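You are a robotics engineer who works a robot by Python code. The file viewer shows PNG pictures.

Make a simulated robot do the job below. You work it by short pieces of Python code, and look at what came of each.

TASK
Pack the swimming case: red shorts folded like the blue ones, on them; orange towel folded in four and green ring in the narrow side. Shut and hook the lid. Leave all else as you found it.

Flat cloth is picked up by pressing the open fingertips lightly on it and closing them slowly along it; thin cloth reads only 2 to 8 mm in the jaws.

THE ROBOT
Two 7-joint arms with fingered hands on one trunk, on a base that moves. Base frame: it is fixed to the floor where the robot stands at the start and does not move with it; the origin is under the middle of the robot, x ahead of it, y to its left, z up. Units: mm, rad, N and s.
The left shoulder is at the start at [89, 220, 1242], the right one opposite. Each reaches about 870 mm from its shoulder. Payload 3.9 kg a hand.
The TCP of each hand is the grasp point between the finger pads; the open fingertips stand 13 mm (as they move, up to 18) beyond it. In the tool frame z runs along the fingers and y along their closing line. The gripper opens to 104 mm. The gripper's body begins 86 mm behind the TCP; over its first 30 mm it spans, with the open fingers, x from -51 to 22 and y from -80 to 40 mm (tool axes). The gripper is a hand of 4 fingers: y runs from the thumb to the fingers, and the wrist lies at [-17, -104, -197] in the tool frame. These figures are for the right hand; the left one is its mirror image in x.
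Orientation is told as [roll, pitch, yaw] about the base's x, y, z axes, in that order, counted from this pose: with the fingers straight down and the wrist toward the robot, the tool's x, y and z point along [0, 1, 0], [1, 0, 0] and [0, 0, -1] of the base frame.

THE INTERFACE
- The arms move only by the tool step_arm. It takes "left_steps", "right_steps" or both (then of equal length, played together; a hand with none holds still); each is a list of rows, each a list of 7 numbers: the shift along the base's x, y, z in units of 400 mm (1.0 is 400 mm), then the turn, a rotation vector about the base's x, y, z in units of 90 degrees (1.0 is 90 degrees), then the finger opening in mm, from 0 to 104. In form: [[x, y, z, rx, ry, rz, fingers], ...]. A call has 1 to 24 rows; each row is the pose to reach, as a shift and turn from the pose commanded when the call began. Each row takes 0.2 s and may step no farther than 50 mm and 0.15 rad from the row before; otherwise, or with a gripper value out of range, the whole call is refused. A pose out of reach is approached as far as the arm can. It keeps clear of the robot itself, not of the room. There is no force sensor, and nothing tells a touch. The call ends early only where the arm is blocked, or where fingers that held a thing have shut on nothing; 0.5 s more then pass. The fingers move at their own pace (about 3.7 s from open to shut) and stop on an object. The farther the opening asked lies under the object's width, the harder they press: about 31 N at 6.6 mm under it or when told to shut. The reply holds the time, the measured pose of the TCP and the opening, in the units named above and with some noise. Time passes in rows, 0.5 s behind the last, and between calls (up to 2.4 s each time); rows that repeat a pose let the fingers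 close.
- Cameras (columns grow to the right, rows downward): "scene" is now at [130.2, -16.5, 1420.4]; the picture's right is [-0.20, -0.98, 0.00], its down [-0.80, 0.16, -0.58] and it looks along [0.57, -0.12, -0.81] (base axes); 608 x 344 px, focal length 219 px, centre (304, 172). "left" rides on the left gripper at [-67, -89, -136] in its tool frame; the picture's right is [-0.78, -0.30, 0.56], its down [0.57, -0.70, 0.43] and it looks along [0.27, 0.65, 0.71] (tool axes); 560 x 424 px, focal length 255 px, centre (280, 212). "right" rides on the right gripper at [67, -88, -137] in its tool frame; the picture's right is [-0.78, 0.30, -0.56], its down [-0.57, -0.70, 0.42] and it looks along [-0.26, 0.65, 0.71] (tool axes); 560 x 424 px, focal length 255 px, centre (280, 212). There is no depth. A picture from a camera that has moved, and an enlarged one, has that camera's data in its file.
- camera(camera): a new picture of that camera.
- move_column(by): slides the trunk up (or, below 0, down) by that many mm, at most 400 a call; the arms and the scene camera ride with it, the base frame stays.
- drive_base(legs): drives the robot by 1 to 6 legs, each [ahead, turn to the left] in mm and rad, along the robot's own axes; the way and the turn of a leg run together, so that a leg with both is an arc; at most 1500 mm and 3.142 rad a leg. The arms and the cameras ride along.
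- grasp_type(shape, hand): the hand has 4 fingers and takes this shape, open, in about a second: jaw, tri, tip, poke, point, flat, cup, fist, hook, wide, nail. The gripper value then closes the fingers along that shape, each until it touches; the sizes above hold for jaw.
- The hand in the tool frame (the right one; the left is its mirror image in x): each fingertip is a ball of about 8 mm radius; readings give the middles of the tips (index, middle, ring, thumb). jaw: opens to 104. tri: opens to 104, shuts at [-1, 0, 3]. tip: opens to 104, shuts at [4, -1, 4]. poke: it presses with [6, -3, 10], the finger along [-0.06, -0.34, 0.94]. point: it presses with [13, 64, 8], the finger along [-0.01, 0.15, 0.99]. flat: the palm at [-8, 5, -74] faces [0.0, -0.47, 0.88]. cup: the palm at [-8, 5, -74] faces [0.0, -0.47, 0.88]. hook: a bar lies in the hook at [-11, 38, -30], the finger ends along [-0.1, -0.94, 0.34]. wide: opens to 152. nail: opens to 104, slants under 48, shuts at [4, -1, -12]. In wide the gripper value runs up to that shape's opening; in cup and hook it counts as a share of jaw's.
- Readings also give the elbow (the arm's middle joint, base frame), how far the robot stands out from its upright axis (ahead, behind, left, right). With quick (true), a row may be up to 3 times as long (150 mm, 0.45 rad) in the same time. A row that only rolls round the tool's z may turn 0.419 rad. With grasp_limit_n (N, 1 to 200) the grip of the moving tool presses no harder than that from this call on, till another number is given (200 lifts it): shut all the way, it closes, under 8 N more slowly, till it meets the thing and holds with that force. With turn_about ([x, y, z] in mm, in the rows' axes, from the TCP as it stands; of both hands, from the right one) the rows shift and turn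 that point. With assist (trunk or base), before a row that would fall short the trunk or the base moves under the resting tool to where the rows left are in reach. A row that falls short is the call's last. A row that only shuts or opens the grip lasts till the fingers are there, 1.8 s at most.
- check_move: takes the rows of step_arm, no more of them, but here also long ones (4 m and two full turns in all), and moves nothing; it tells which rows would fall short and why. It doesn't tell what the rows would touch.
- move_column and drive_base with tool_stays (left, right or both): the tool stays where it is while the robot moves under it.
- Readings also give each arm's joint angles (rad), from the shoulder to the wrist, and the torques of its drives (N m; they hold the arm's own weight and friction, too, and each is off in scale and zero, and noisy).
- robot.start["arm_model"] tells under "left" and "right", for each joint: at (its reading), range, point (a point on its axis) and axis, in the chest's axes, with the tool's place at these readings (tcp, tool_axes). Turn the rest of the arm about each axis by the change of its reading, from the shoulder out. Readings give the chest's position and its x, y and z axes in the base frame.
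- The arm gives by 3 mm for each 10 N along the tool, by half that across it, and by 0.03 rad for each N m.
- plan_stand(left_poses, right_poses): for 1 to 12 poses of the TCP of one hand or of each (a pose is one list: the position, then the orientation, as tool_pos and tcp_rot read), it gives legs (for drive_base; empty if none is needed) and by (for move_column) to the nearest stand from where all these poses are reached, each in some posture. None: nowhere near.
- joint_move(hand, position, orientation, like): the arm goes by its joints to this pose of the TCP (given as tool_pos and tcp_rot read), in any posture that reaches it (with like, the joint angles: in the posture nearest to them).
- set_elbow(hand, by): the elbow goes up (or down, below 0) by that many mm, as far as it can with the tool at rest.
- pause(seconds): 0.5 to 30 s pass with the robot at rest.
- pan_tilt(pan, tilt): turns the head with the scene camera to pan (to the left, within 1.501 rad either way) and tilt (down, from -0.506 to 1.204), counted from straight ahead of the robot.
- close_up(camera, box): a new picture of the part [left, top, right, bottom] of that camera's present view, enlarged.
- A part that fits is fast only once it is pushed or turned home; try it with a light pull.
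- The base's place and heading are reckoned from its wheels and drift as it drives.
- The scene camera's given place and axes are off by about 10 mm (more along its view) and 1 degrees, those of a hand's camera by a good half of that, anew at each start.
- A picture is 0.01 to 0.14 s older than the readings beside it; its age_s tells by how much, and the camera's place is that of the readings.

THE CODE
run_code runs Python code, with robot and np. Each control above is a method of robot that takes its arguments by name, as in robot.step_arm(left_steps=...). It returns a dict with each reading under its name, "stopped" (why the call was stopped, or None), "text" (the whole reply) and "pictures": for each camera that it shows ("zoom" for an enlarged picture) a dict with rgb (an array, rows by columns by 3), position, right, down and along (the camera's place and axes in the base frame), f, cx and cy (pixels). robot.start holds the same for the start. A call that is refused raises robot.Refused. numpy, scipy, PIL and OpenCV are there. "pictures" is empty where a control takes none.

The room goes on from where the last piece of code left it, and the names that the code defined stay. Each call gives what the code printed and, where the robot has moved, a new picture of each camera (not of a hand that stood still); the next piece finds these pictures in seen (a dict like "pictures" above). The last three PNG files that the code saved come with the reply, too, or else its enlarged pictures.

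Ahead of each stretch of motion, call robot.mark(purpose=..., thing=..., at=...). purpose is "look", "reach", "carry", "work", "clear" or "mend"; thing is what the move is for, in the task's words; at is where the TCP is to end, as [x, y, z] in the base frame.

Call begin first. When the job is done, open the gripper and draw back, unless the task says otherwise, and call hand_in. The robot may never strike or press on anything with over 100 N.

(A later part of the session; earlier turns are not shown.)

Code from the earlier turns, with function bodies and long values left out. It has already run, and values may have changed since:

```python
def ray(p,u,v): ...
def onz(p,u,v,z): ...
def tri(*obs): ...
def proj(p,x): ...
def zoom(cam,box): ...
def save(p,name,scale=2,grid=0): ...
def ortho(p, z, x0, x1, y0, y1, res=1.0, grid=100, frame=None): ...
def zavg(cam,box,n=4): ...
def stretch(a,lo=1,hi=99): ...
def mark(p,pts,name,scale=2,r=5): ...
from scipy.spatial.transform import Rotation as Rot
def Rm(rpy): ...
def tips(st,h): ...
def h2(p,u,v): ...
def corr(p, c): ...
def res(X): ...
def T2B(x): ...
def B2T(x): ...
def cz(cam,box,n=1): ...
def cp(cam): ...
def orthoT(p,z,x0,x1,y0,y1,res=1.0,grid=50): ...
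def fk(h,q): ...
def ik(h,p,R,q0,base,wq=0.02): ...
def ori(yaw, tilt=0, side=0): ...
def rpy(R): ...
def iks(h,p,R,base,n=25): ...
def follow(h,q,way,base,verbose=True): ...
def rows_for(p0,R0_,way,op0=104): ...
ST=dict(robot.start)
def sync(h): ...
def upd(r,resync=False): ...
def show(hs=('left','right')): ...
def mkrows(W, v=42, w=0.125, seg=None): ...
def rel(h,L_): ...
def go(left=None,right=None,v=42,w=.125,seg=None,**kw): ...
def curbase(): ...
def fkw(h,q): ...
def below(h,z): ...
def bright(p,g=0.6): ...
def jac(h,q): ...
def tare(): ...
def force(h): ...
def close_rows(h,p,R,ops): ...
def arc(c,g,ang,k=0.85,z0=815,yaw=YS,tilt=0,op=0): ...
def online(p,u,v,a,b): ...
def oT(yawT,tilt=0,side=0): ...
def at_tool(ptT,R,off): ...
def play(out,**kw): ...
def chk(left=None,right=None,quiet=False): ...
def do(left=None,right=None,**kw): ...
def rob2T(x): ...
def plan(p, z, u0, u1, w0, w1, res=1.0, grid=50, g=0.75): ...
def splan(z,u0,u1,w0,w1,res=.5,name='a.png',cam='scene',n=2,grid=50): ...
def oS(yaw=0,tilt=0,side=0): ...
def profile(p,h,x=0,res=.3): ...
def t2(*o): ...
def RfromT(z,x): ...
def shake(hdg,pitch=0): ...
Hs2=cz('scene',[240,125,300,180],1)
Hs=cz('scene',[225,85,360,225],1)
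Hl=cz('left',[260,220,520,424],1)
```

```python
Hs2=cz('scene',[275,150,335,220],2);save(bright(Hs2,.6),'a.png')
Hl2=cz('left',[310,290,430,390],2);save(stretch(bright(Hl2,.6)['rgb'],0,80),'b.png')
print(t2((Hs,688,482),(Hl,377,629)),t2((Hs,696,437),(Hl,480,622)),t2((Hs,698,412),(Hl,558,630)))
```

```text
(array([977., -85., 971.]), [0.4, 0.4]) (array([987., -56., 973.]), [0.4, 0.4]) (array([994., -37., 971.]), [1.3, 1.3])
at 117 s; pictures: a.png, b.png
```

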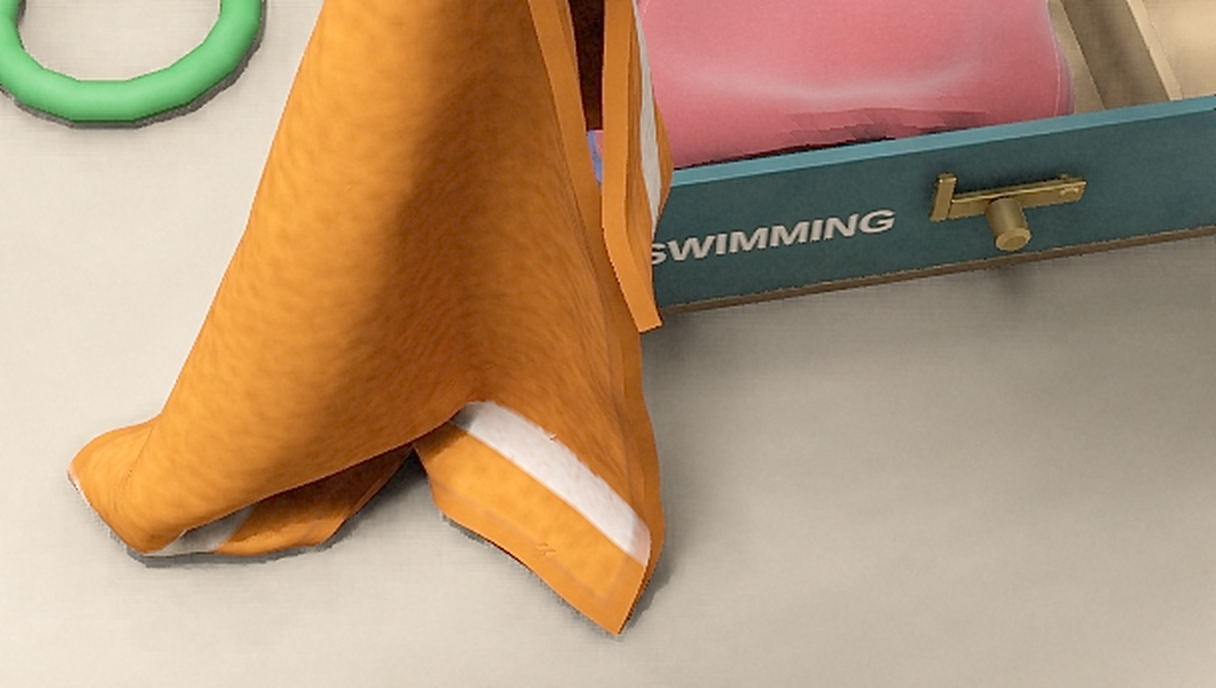

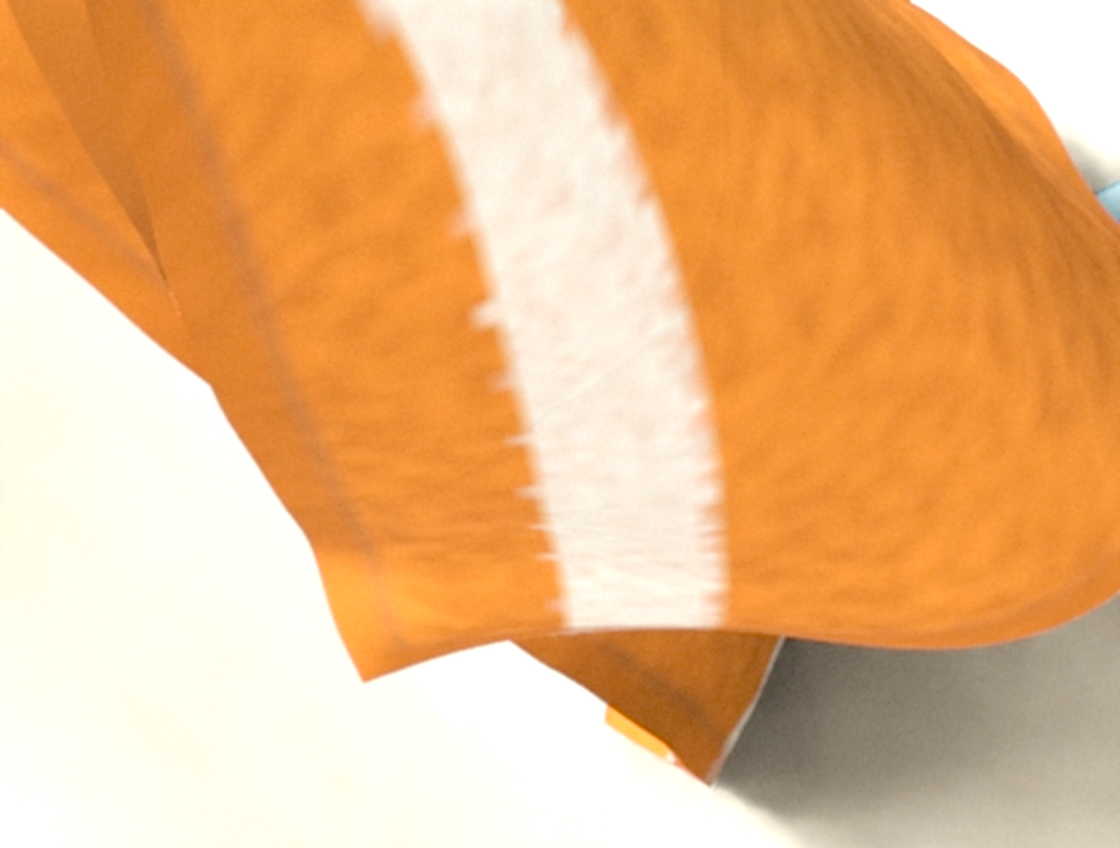

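```python
def ray_plane(p,u,v,q,a,b):
    o,d=ray(p,u/2,v/2);o2,d1=ray(q,a[0]/2,a[1]/2);_,d2=ray(q,b[0]/2,b[1]/2);n=np.cross(d1,d2)
    return B2T(o+d*((o2-o)@n)/(d@n)).round()
print('long edge',ray_plane(Hl2,100,295,Hs2,(560,20),(600,180)),ray_plane(Hl2,210,385,Hs2,(570,70),(610,230)),ray_plane(Hl2,360,512,Hs2,(598,180),(640,335)),ray_plane(Hl2,510,640,Hs2,(625,290),(660,470)))
print('short edge',t2((Hs2,650,328),(Hl2,364,682)),t2((Hs2,615,255),(Hl2,312,543)),ray_plane(Hl2,210,385,Hs2,(615,50),(615,240)))
def shake2(hdg,pitch,roll): return shake(hdg,pitch)@Rot.from_euler('z',roll).as_matrix()
print(B2T(shake2(1.57,0,-.4)[:,0]))
c=np.array([979,-68,985.])
for hdg,pitch,roll in [(1.57,-.2,-.3),(1.57,-.3,-.5),(1.75,-.3,-.4),(1.75,-.3,-.6),(1.4,-.3,-.5)]:
    Rh=shake2(hdg,pitch,roll);d=B2T(Rh[:,2]);print(hdg,pitch,roll)
    chk(right=[([1120,-150,1020],shake2(hdg,-.8,-.9),40),(c-d*60,Rh,40),(c,Rh,40)])
```

```text
long edge [ 957.  -56. 1078.] [ 961.  -59. 1050.] [ 968.  -62. 1007.] [976. -67. 954.]
short edge (array([978., -84., 970.]), [1.0, 1.0]) (array([968., -75., 996.]), [2.1, 2.1]) [ 974.  -45. 1086.]
[-0.389  0.     0.921]
1.57 -0.2 -0.3
18 rows; ['every row is in reach']
1.57 -0.3 -0.5
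17 rows; ['every row is in reach']
1.75 -0.3 -0.4
16 rows; ['every row is in reach']
1.75 -0.3 -0.6
15 rows; ['every row is in reach']
1.4 -0.3 -0.5
17 rows; ['every row is in reach']
at 117 s; pictures: scene
```

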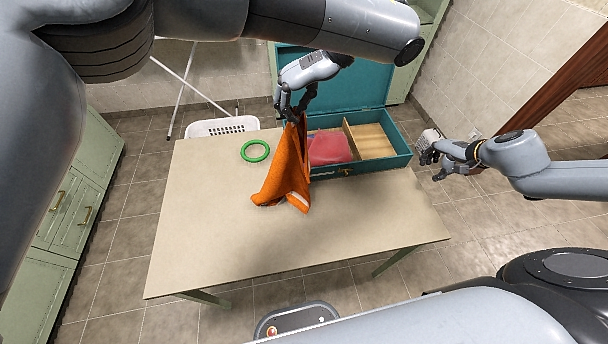

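```python
robot.mark(purpose='work',thing='orange towel',at=T2B([955,-175,1175]).tolist())
r=upd(robot.drive_base(legs=[[-150,0]]),True);show()
Hs=cz('scene',[240,90,370,235],1);save(bright(Hs,.65),'a.png')
Hl=cz('left',[260,200,520,424],1);save(bright(Hl,.65),'c.png')
```

```text
left T [ 956.  -176.4 1175.5] d [0. 0. 0.] rot [-0.002 -0.098  2.936] open 3.1 q [ 2.06  0.14 -1.67  1.23  1.97 -2.    2.88] tq [13.95, 9.17, 6.76, -3.44, -1.24, -0.51, -0.23] elb [ 774. -357. 1431.]
right T [1335.8 -262.1  980. ] d [0. 0. 0.] rot [ 0.002 -0.004  1.363] open 39.2 q [ 0.56  2.1  -1.48  2.1  -0.19 -0.09  1.99] tq [5.74, 10.52, 5.79, -1.19, 0.15, -0.32, 0.04] elb [1373. -614. 1418.]
t 120.0 base [727.7, -854.1, 1.395] chest [730.8, -854.9, 1299.6]
at 121 s; pictures: scene, right, left, a.png, c.png
```

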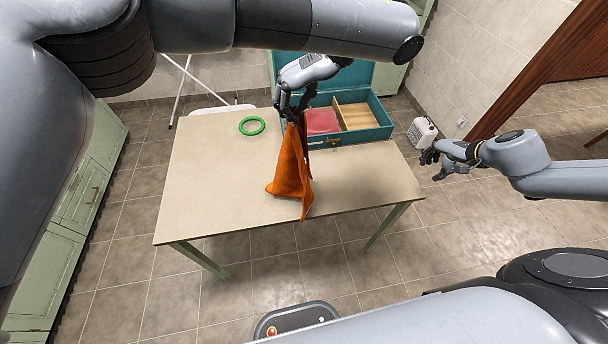

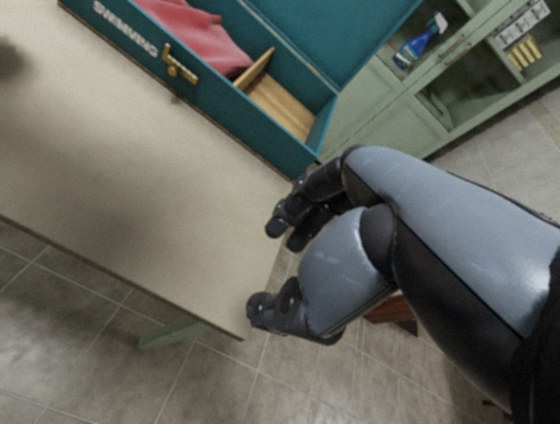

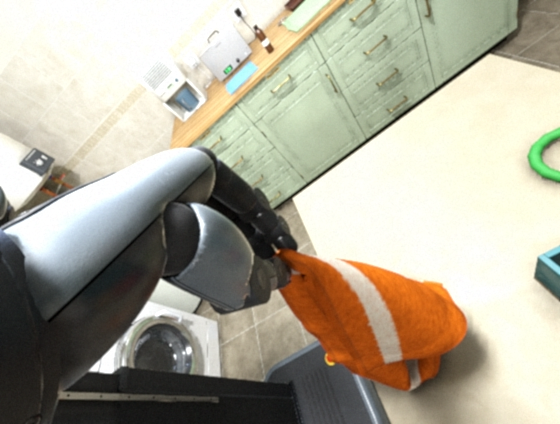

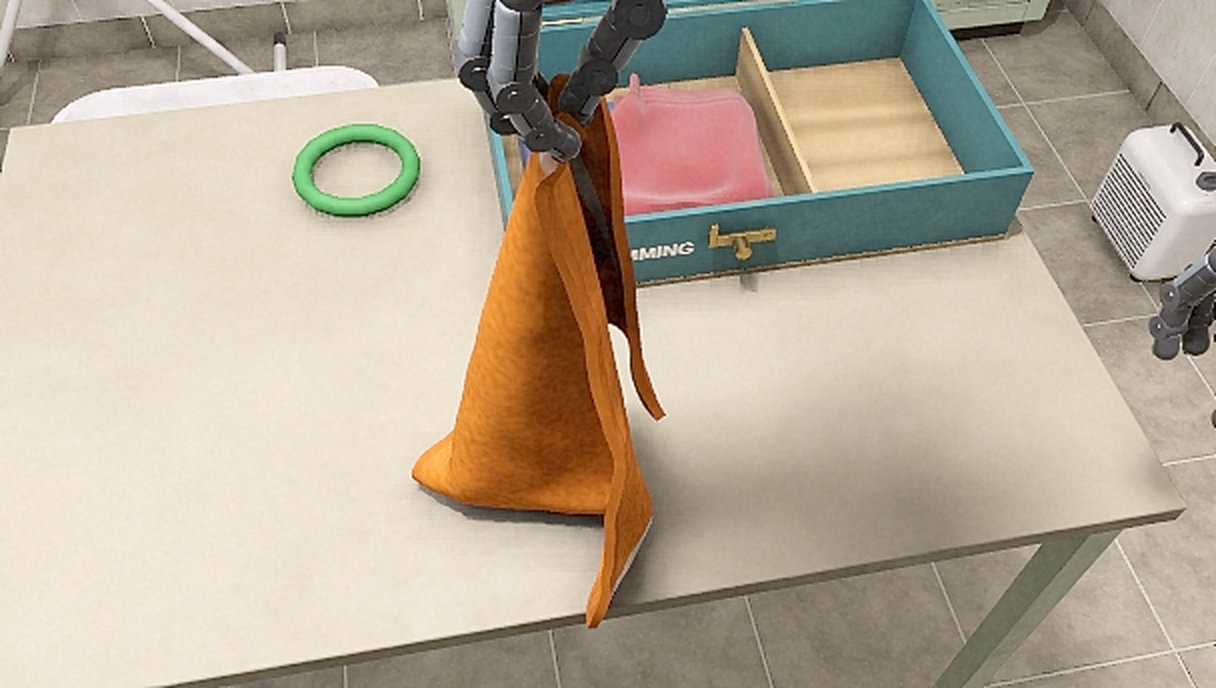

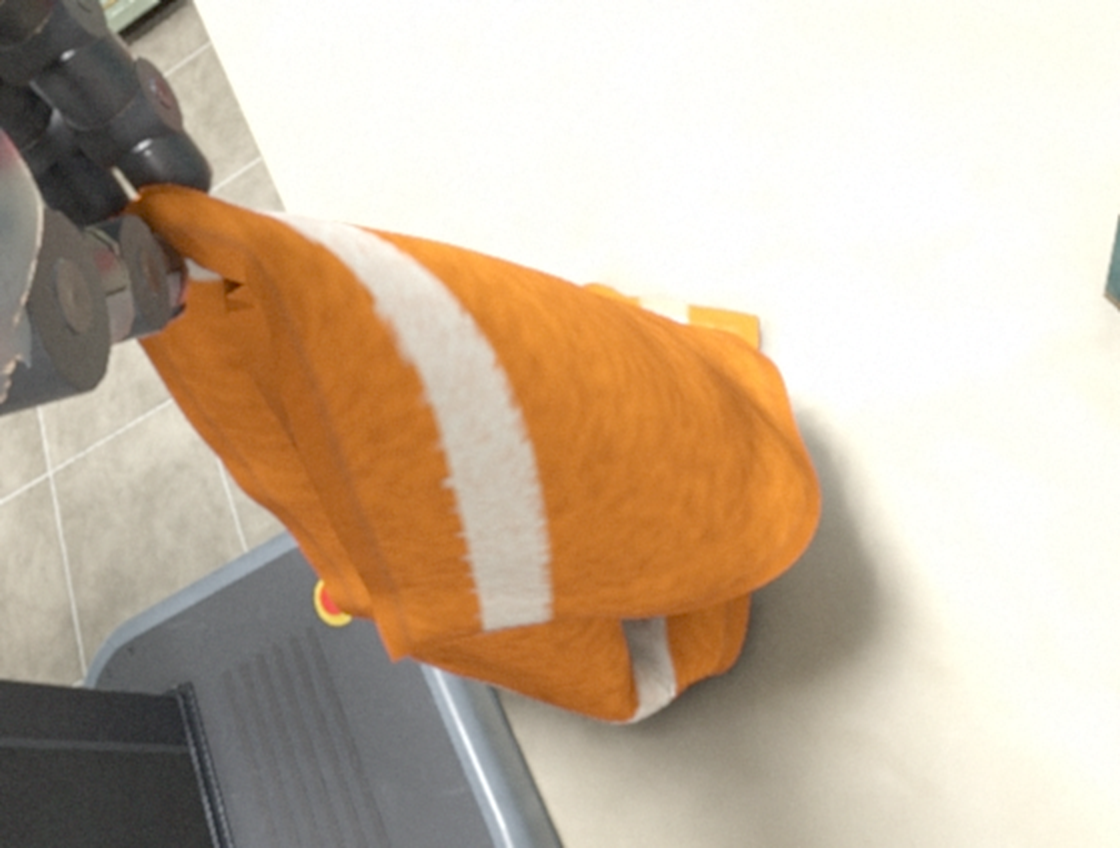

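```python
Hs2=cz('scene',[285,140,335,200],2);save(bright(Hs2,.6),'a.png')
print('corner',t2((Hs,660,418),(Hl,395,660)),'kink',t2((Hs,640,378),(Hl,376,618)))
print('flap low edge',ray_plane(Hl,483,630,Hs,(630,340),(640,390)),ray_plane(Hl,552,622,Hs,(628,340),(636,390)))
print('long edge',ray_plane(Hl,235,478,Hs,(565,250),(600,380)),ray_plane(Hl,320,580,Hs,(590,330),(620,450)),ray_plane(Hl,520,695,Hs,(622,450),(612,540)))
```

```text
corner (array([ 997., -231.,  989.]), [6.7, 6.7]) kink (array([ 989., -221., 1015.]), [3.7, 3.7])
flap low edge [ 995. -198.  998.] [ 996. -184.  980.]
long edge [ 959. -219. 1078.] [ 971. -231. 1017.] [ 933. -343.  479.]
at 124 s; pictures: a.png
```

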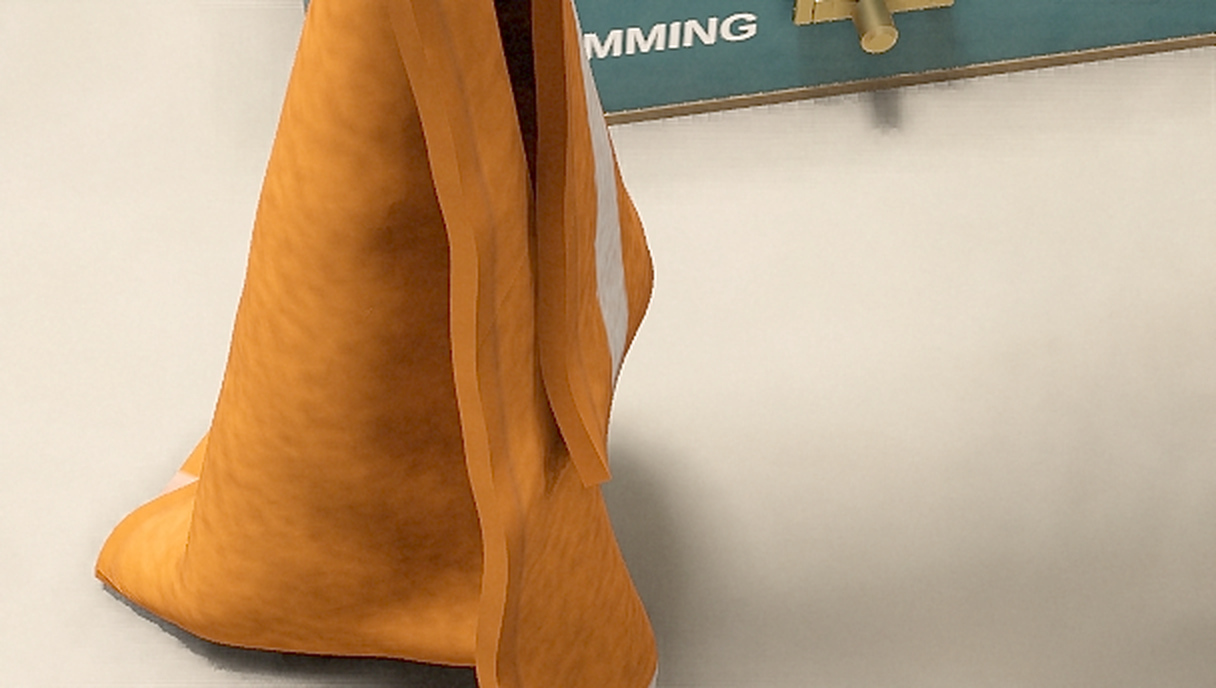

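```python
Hs2=cz('scene',[285,140,335,200],1);save(bright(Hs2,.6),'a.png')
Hl2=cz('left',[290,280,450,400],1);save(stretch(bright(Hl2,.6)['rgb'],0,80),'b.png')
Hs=cz('scene',[240,90,370,235],1);save(bright(Hs,.65),'c.png')
```

```text
at 124 s; pictures: a.png, b.png, c.png
```

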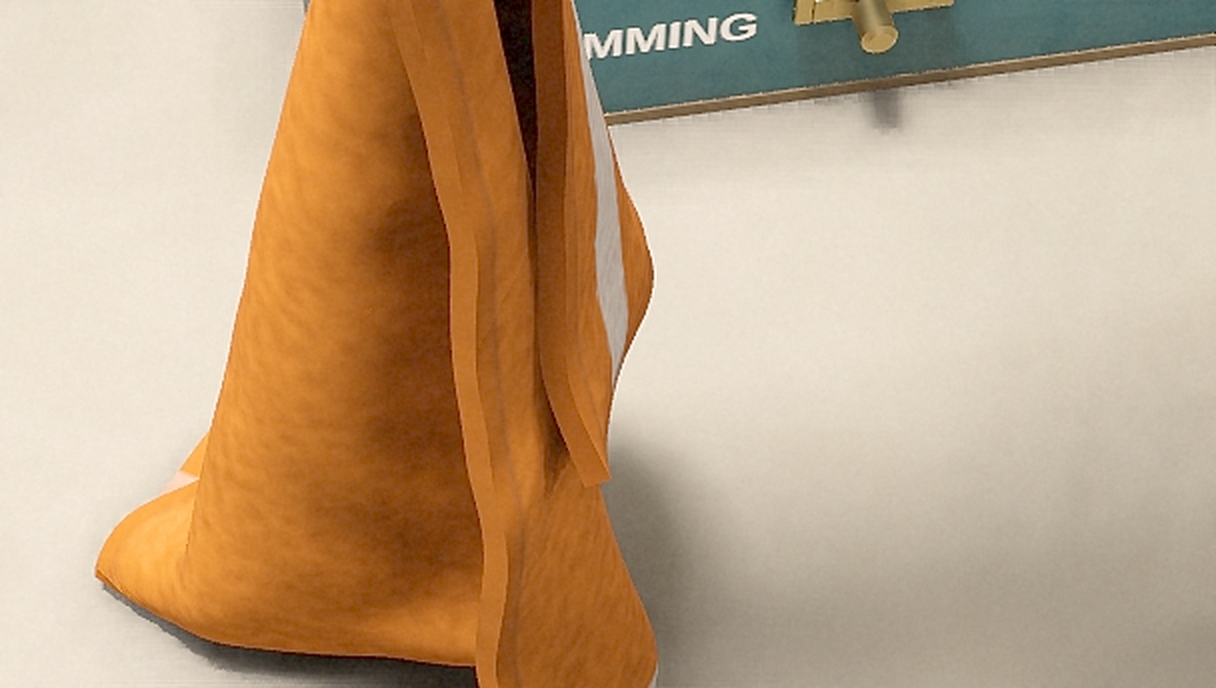

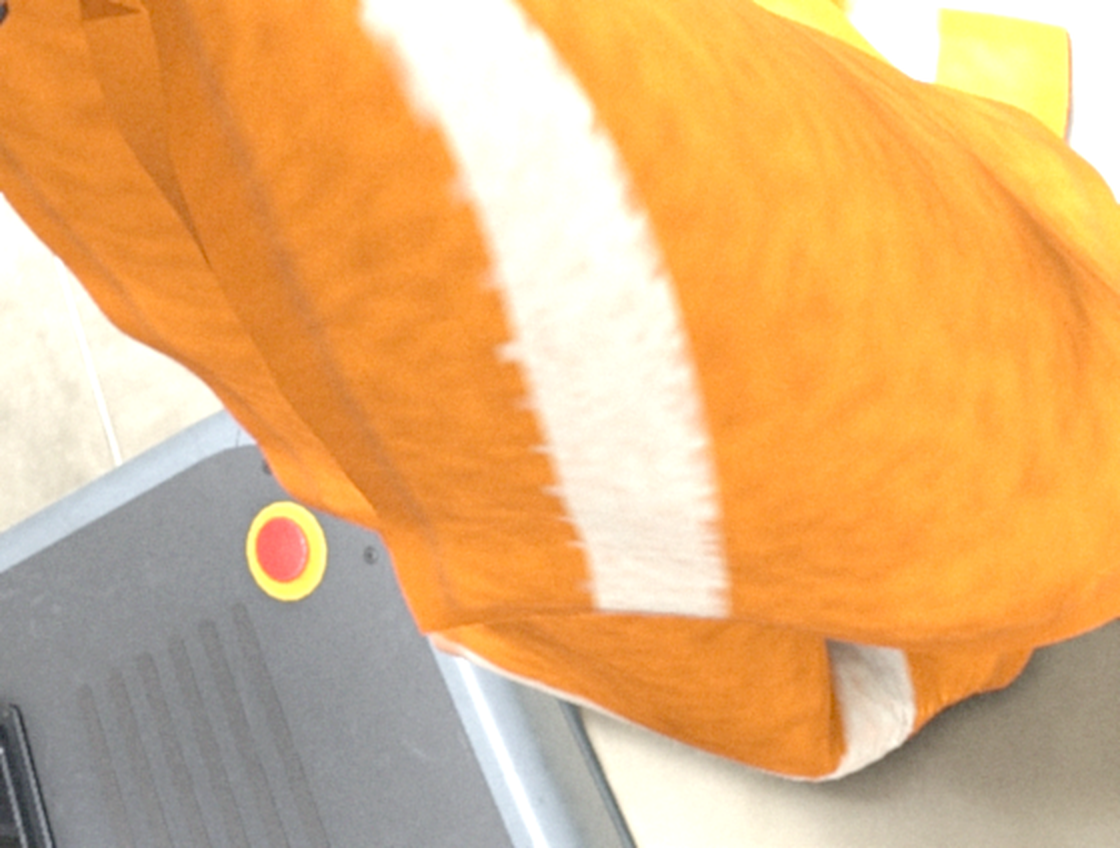

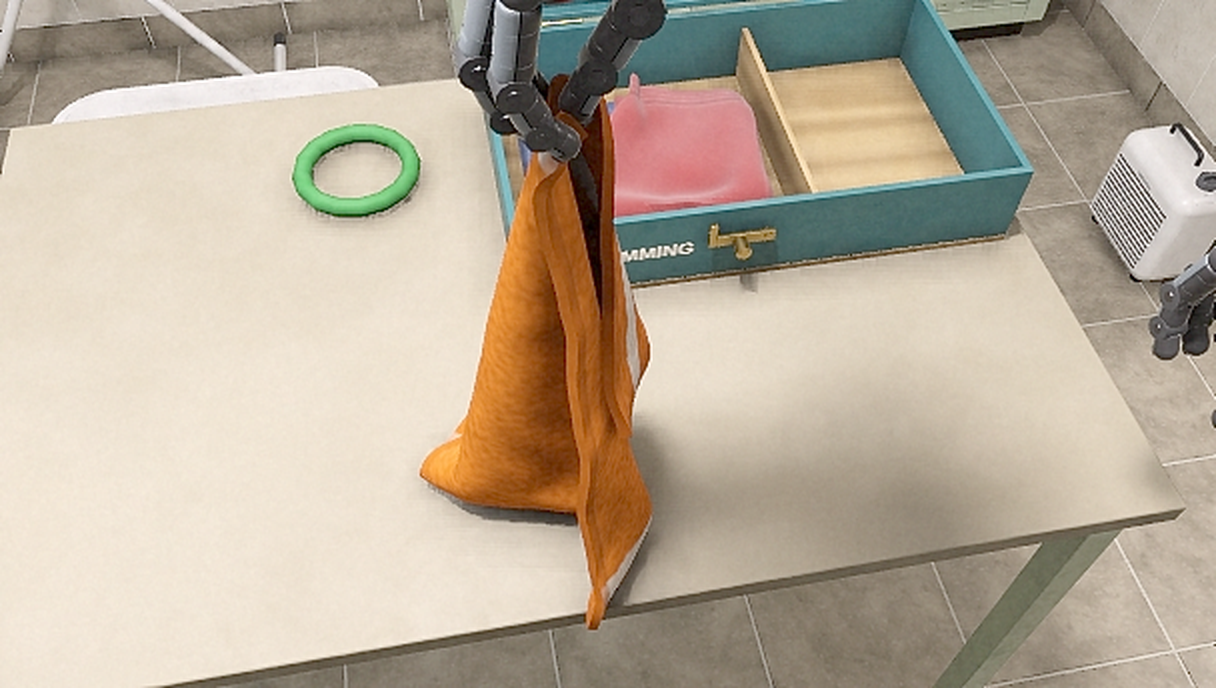

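```python
print('corner',t2((Hs2,598,484),(Hl2,428,634)),'kink',t2((Hs2,556,405),(Hl2,380,530)),'stripe',t2((Hs2,612,400),(Hl2,597,610)),t2((Hs2,622,352),(Hl2,730,616)))
print('long edge',t2((Hs2,462,245),(Hl2,122,330)),ray_plane(Hl2,285,492,Hs2,(468,400),(492,520)),ray_plane(Hl2,378,528,Hs2,(492,520),(490,680)))
c=np.array([988,-222,985.])
Rh=shake2(1.5,-.2,-.3);d=B2T(Rh[:,2])
Wp=[([1140,-310,1020],shake2(1.5,-.8,-.85),30),(c-d*55,Rh,30)]
chk(right=Wp+[(c+d*15,Rh,30)])
```

```text
corner (array([ 984., -230.,  967.]), [0.7, 0.7]) kink (array([ 974., -223.,  993.]), [1.0, 1.0]) stripe (array([ 992., -203.,  963.]), [2.2, 2.2]) (array([ 999., -185.,  958.]), [2.0, 2.0])
long edge (array([ 953., -224., 1061.]), [0.3, 0.3]) [ 956. -243.  974.] [ 955. -247.  925.]
18 rows; ['right hand would fall short: row 6, 7, 8, 9, 10, 11 (row 6: joint 3, 4 at its end (1 is at the shoulder); short by 5.0 mm and 0.017 rad; another posture of the arm reaches the last pose; with assist the robot looks for a place from which the rows are in reach)']
at 124 s; pictures: scene
```

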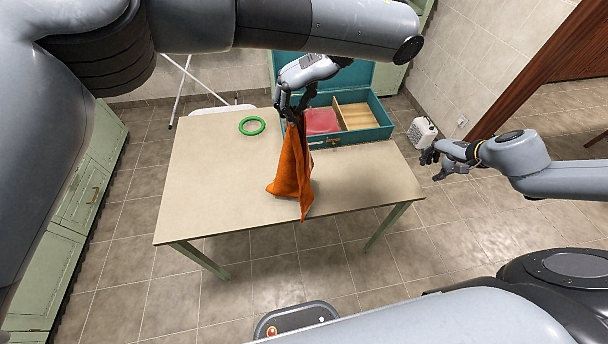

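```python
c=np.array([991,-212,987.])
Rh=shake2(1.5,-.25,-.3);d=B2T(Rh[:,2])
cands={}
for nm,mid in {'a':([1150,-250,960],shake2(1.5,-.9,-.9),30),'b':([1130,-240,980],shake2(1.5,-1.0,-1.0),30),'c':([1120,-230,1000],shake2(1.6,-.6,-.7),30),'d':([1100,-260,950],shake2(1.5,-.6,-.6),30)}.items():
    print(nm);cands[nm]=[mid,(c-d*62,Rh,30)]
    chk(right=cands[nm]+[(c,Rh,30)])
```

```text
a
18 rows; ['every row is in reach']
b
18 rows; ['every row is in reach']
c
18 rows; ['every row is in reach']
d
18 rows; ['every row is in reach']
at 124 s; pictures: scene
```

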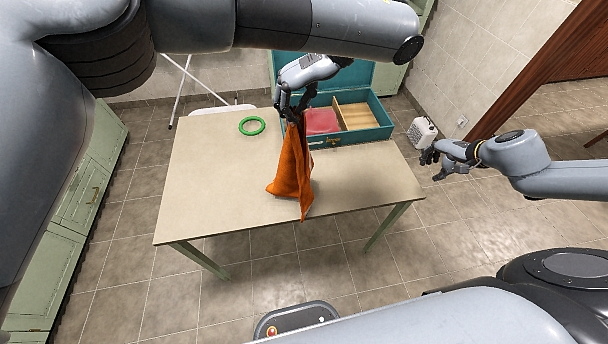

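```python
robot.mark(purpose='reach',thing='orange towel',at=T2B(c).tolist())
r=do(right=[([1130,-255,980],shake2(1.5,-1.0,-1.0),30),(c-d*62,Rh,30)])
print(B2T(tips(ST,'right')).round(),ST['left_opening'])
Hr=cz('right',[120,100,420,380],1);mark(bright(Hr,.6),list(tips(ST,'right'))+list(tips(ST,'right')+T2B(d*62)),'a.png')
Hs2=cz('scene',[275,150,345,220],1);mark(bright(Hs2,.6),list(tips(ST,'right'))+list(tips(ST,'right')+T2B(d*62)),'b.png')
Hl2=cz('left',[270,280,450,424],1);mark(bright(Hl2,.6),list(tips(ST,'right'))+list(tips(ST,'right')+T2B(d*62)),'c.png')
```

```text
rows 16
right T [ 985.5 -272.1 1002.7] d [-1.2 -0.2  0.4] rot [ 1.311 -0.295 -0.199] open 28.3 q [ 0.1   0.43 -1.25  1.79 -1.25 -1.97  2.93] tq [5.07, -1.04, 2.19, 6.74, -0.91, -0.13, 0.01] elb [1202. -572. 1027.]
t 127.1 base [727.7, -854.0, 1.395] chest [730.1, -854.4, 1299.2]
[[1006. -265. 1017.]
 [1011. -270.  998.]
 [1017. -280.  981.]
 [ 963. -269.  996.]] 3.1
at 127 s; pictures: scene, right, a.png, b.png, c.png
```

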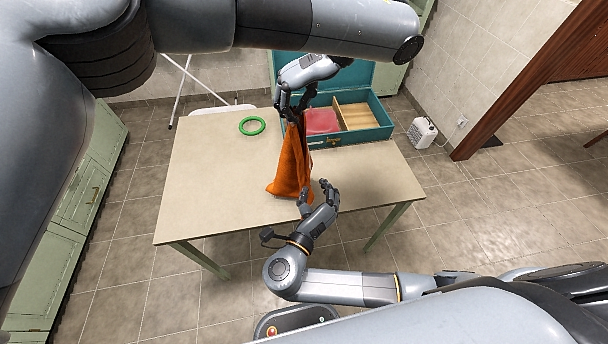

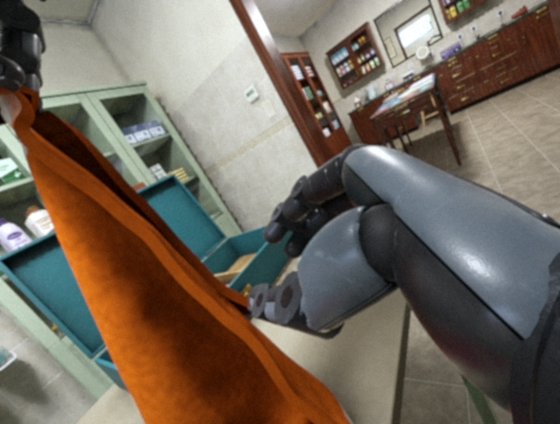

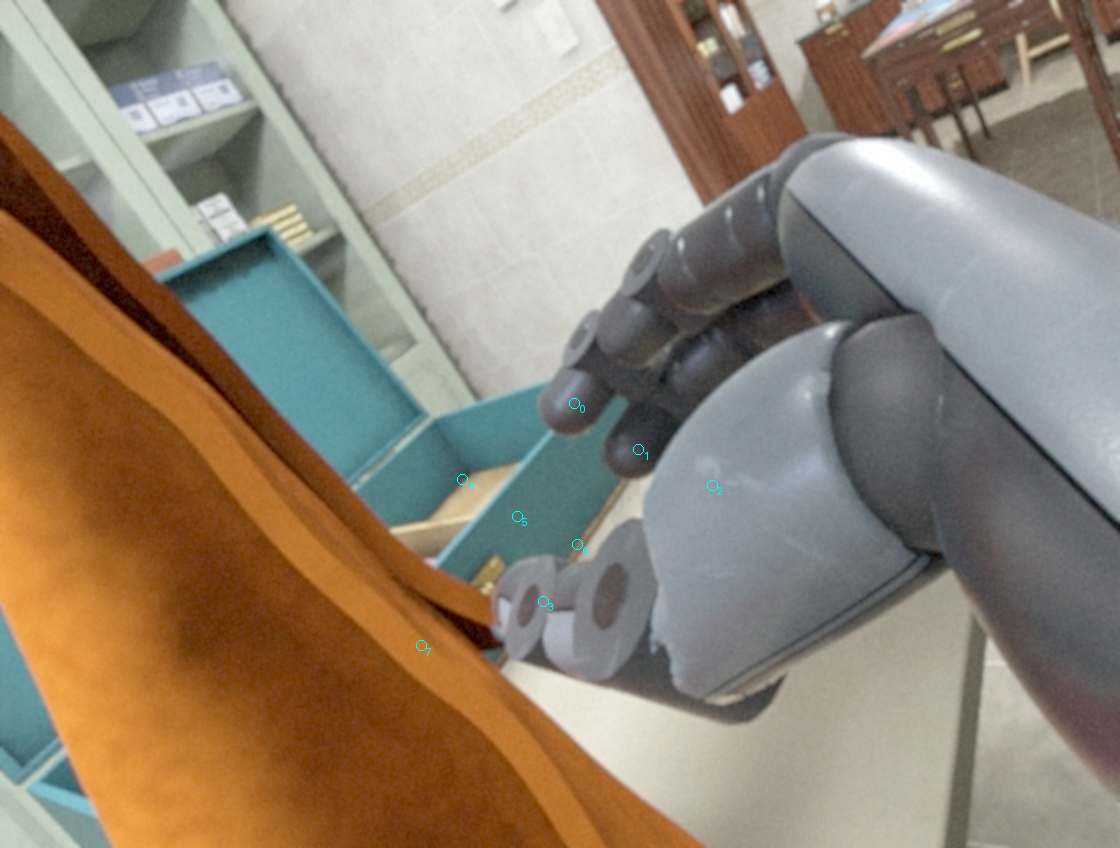

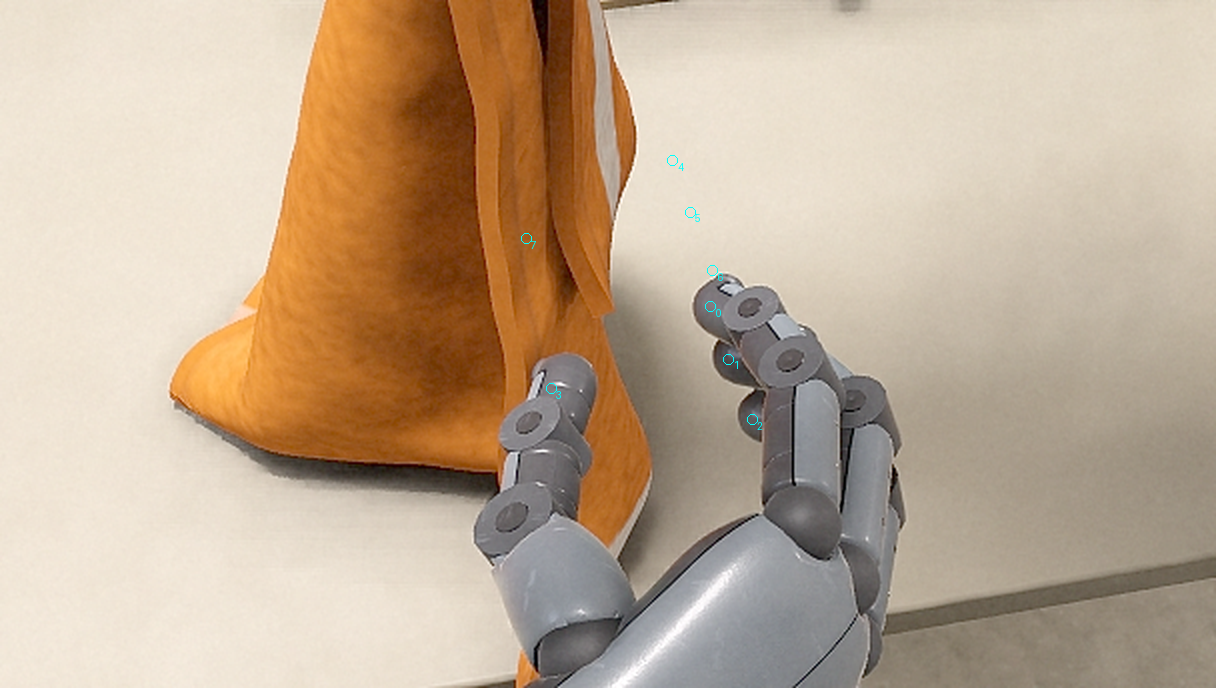

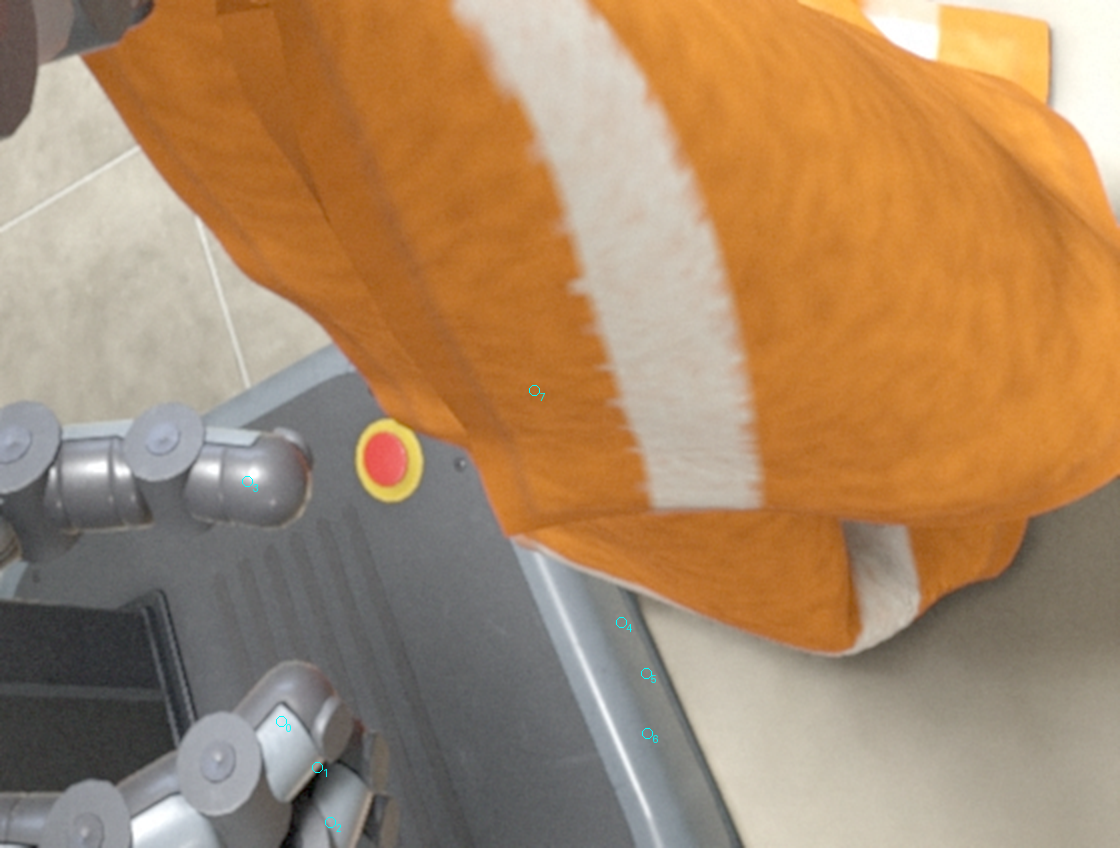

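```python
r=do(right=[([987,-245,982],Rh,30),([993,-213,984],Rh,30)],v=14)
print(B2T(tips(ST,'right')).round(),ST['left_opening'])
Hr=cz('right',[120,150,400,380],1);save(bright(Hr,.6),'a.png')
Hs2=cz('scene',[275,150,345,220],1);save(bright(Hs2,.6),'b.png')
Hl2=cz('left',[270,280,450,424],1);save(bright(Hl2,.6),'c.png')
```

```text
rows 6
right T [ 993.3 -212.6  984.1] d [0.3 0.4 0.1] rot [ 1.309 -0.288 -0.199] open 28.3 q [ 0.02  0.31 -1.01  1.64 -1.34 -1.71  2.94] tq [5.66, -1.84, 1.44, 7.17, -0.98, -0.25, -0.01] elb [1171. -591. 1017.]
t 128.9 base [727.7, -854.0, 1.395] chest [731.1, -854.6, 1299.3]
[[1013. -205.  999.]
 [1018. -211.  980.]
 [1024. -221.  962.]
 [ 970. -210.  977.]] 3.1
at 129 s; pictures: scene, right, a.png, b.png, c.png
```

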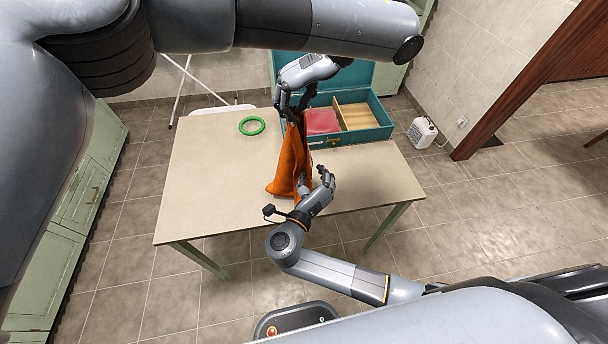

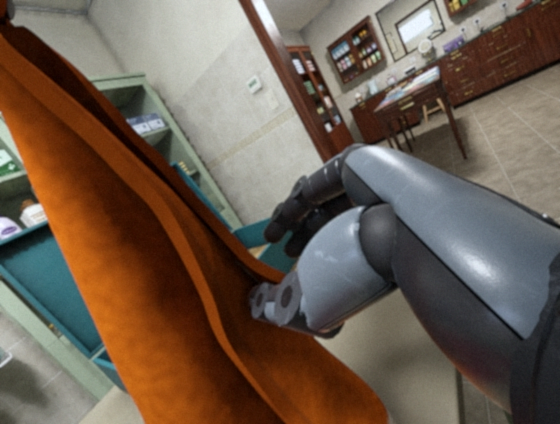

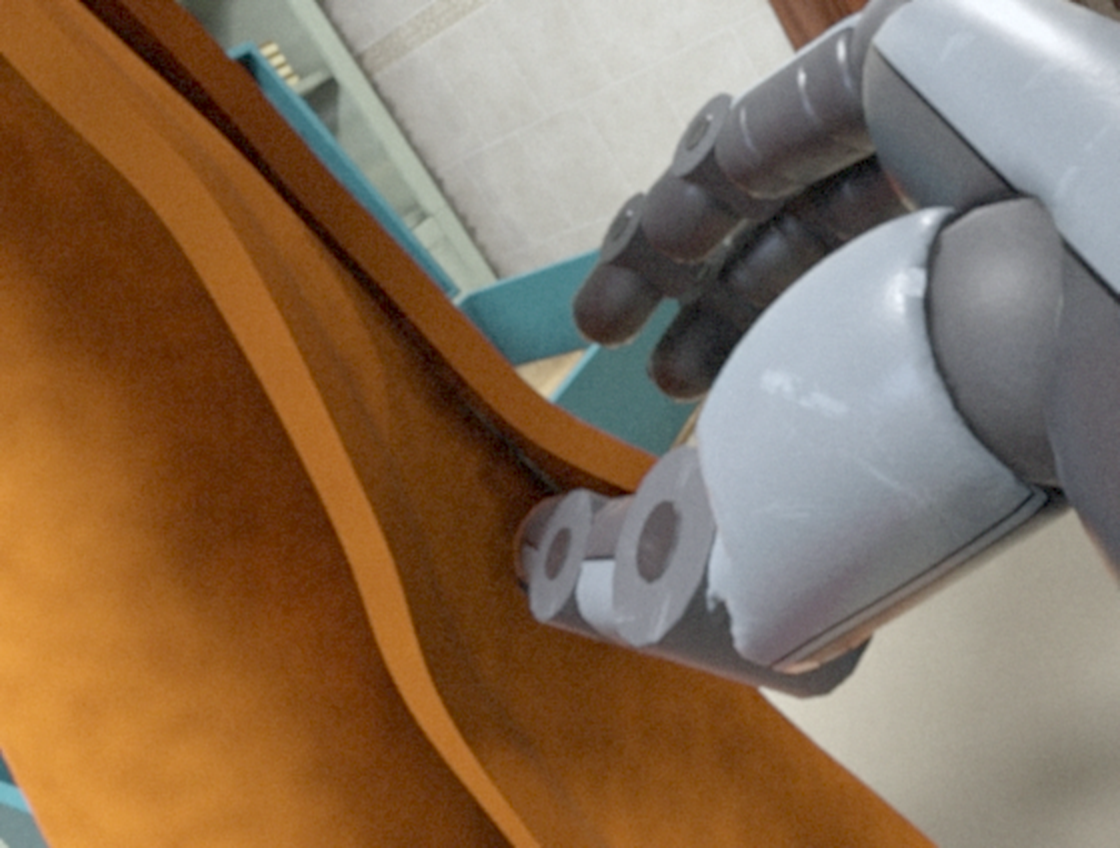

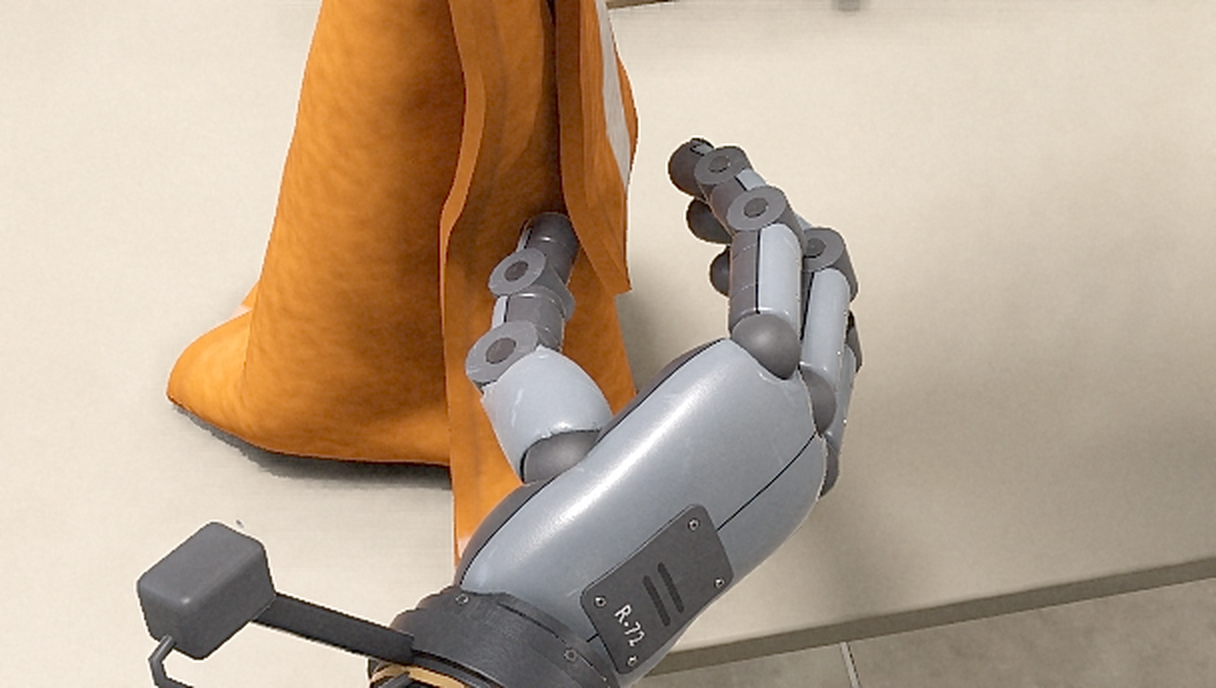

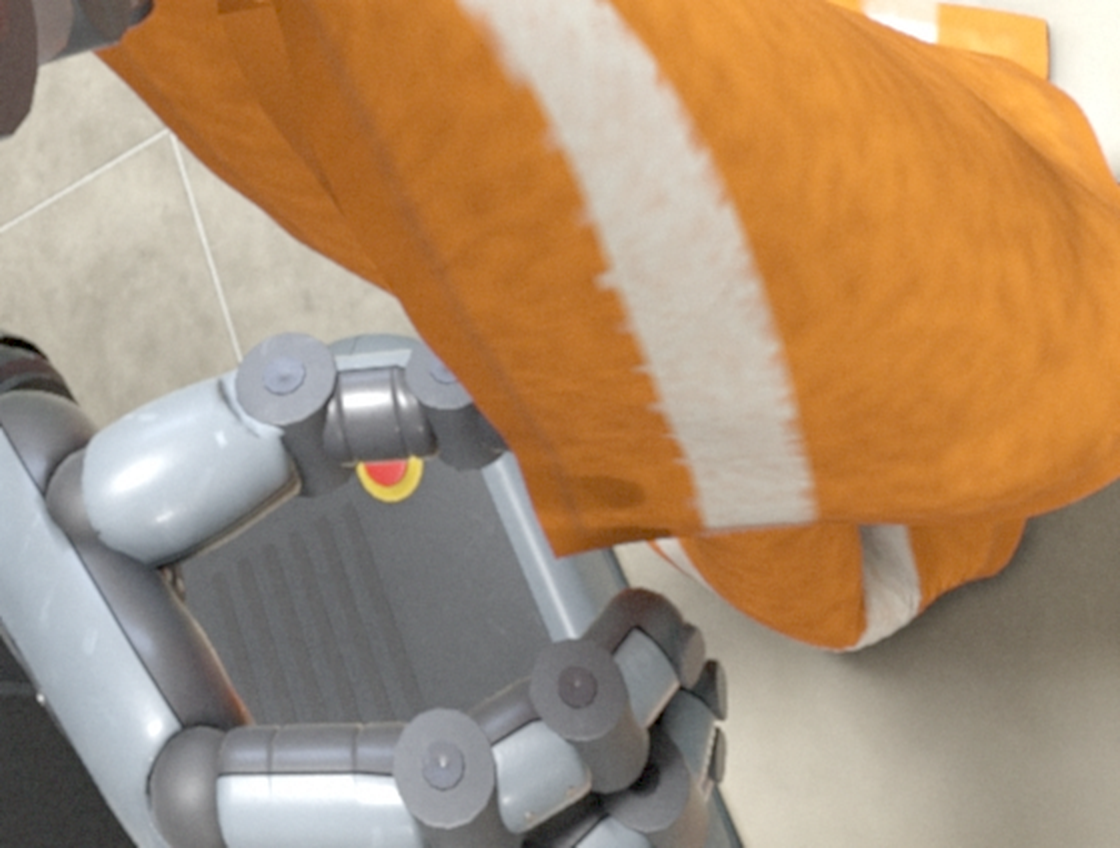

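```python
r=do(right=[([996,-205,985],Rh,22),([999,-197,986],Rh,14),([999,-197,986],Rh,0),([999,-197,986],Rh,0)])
print(ST['right_fingertips'],ST['left_opening'])
Hr=cz('right',[120,150,400,380],1);save(bright(Hr,.6),'a.png')
Hs2=cz('scene',[275,150,345,220],1);save(bright(Hs2,.6),'b.png')
Hl2=cz('left',[270,280,450,424],1);save(bright(Hl2,.6),'c.png')
```

```text
rows 4
right T [ 998.6 -196.8  986.3] d [-0.4  0.2  0.3] rot [ 1.309 -0.288 -0.197] open 0.0 q [ 0.04  0.31 -0.98  1.63 -1.31 -1.68  2.93] tq [6.11, -1.71, 2.07, 6.48, -0.95, -0.18, -0.03] elb [1172. -583. 1017.]
t 131.3 base [727.7, -854.0, 1.395] chest [731.0, -854.5, 1299.3]
[[6.8, 4.8, 6.0], [-11.2, 3.9, 4.5], [-29.4, 0.6, -0.5], [0.2, -9.4, 4.2]] 3.1
at 132 s; pictures: scene, right, a.png, b.png, c.png
```

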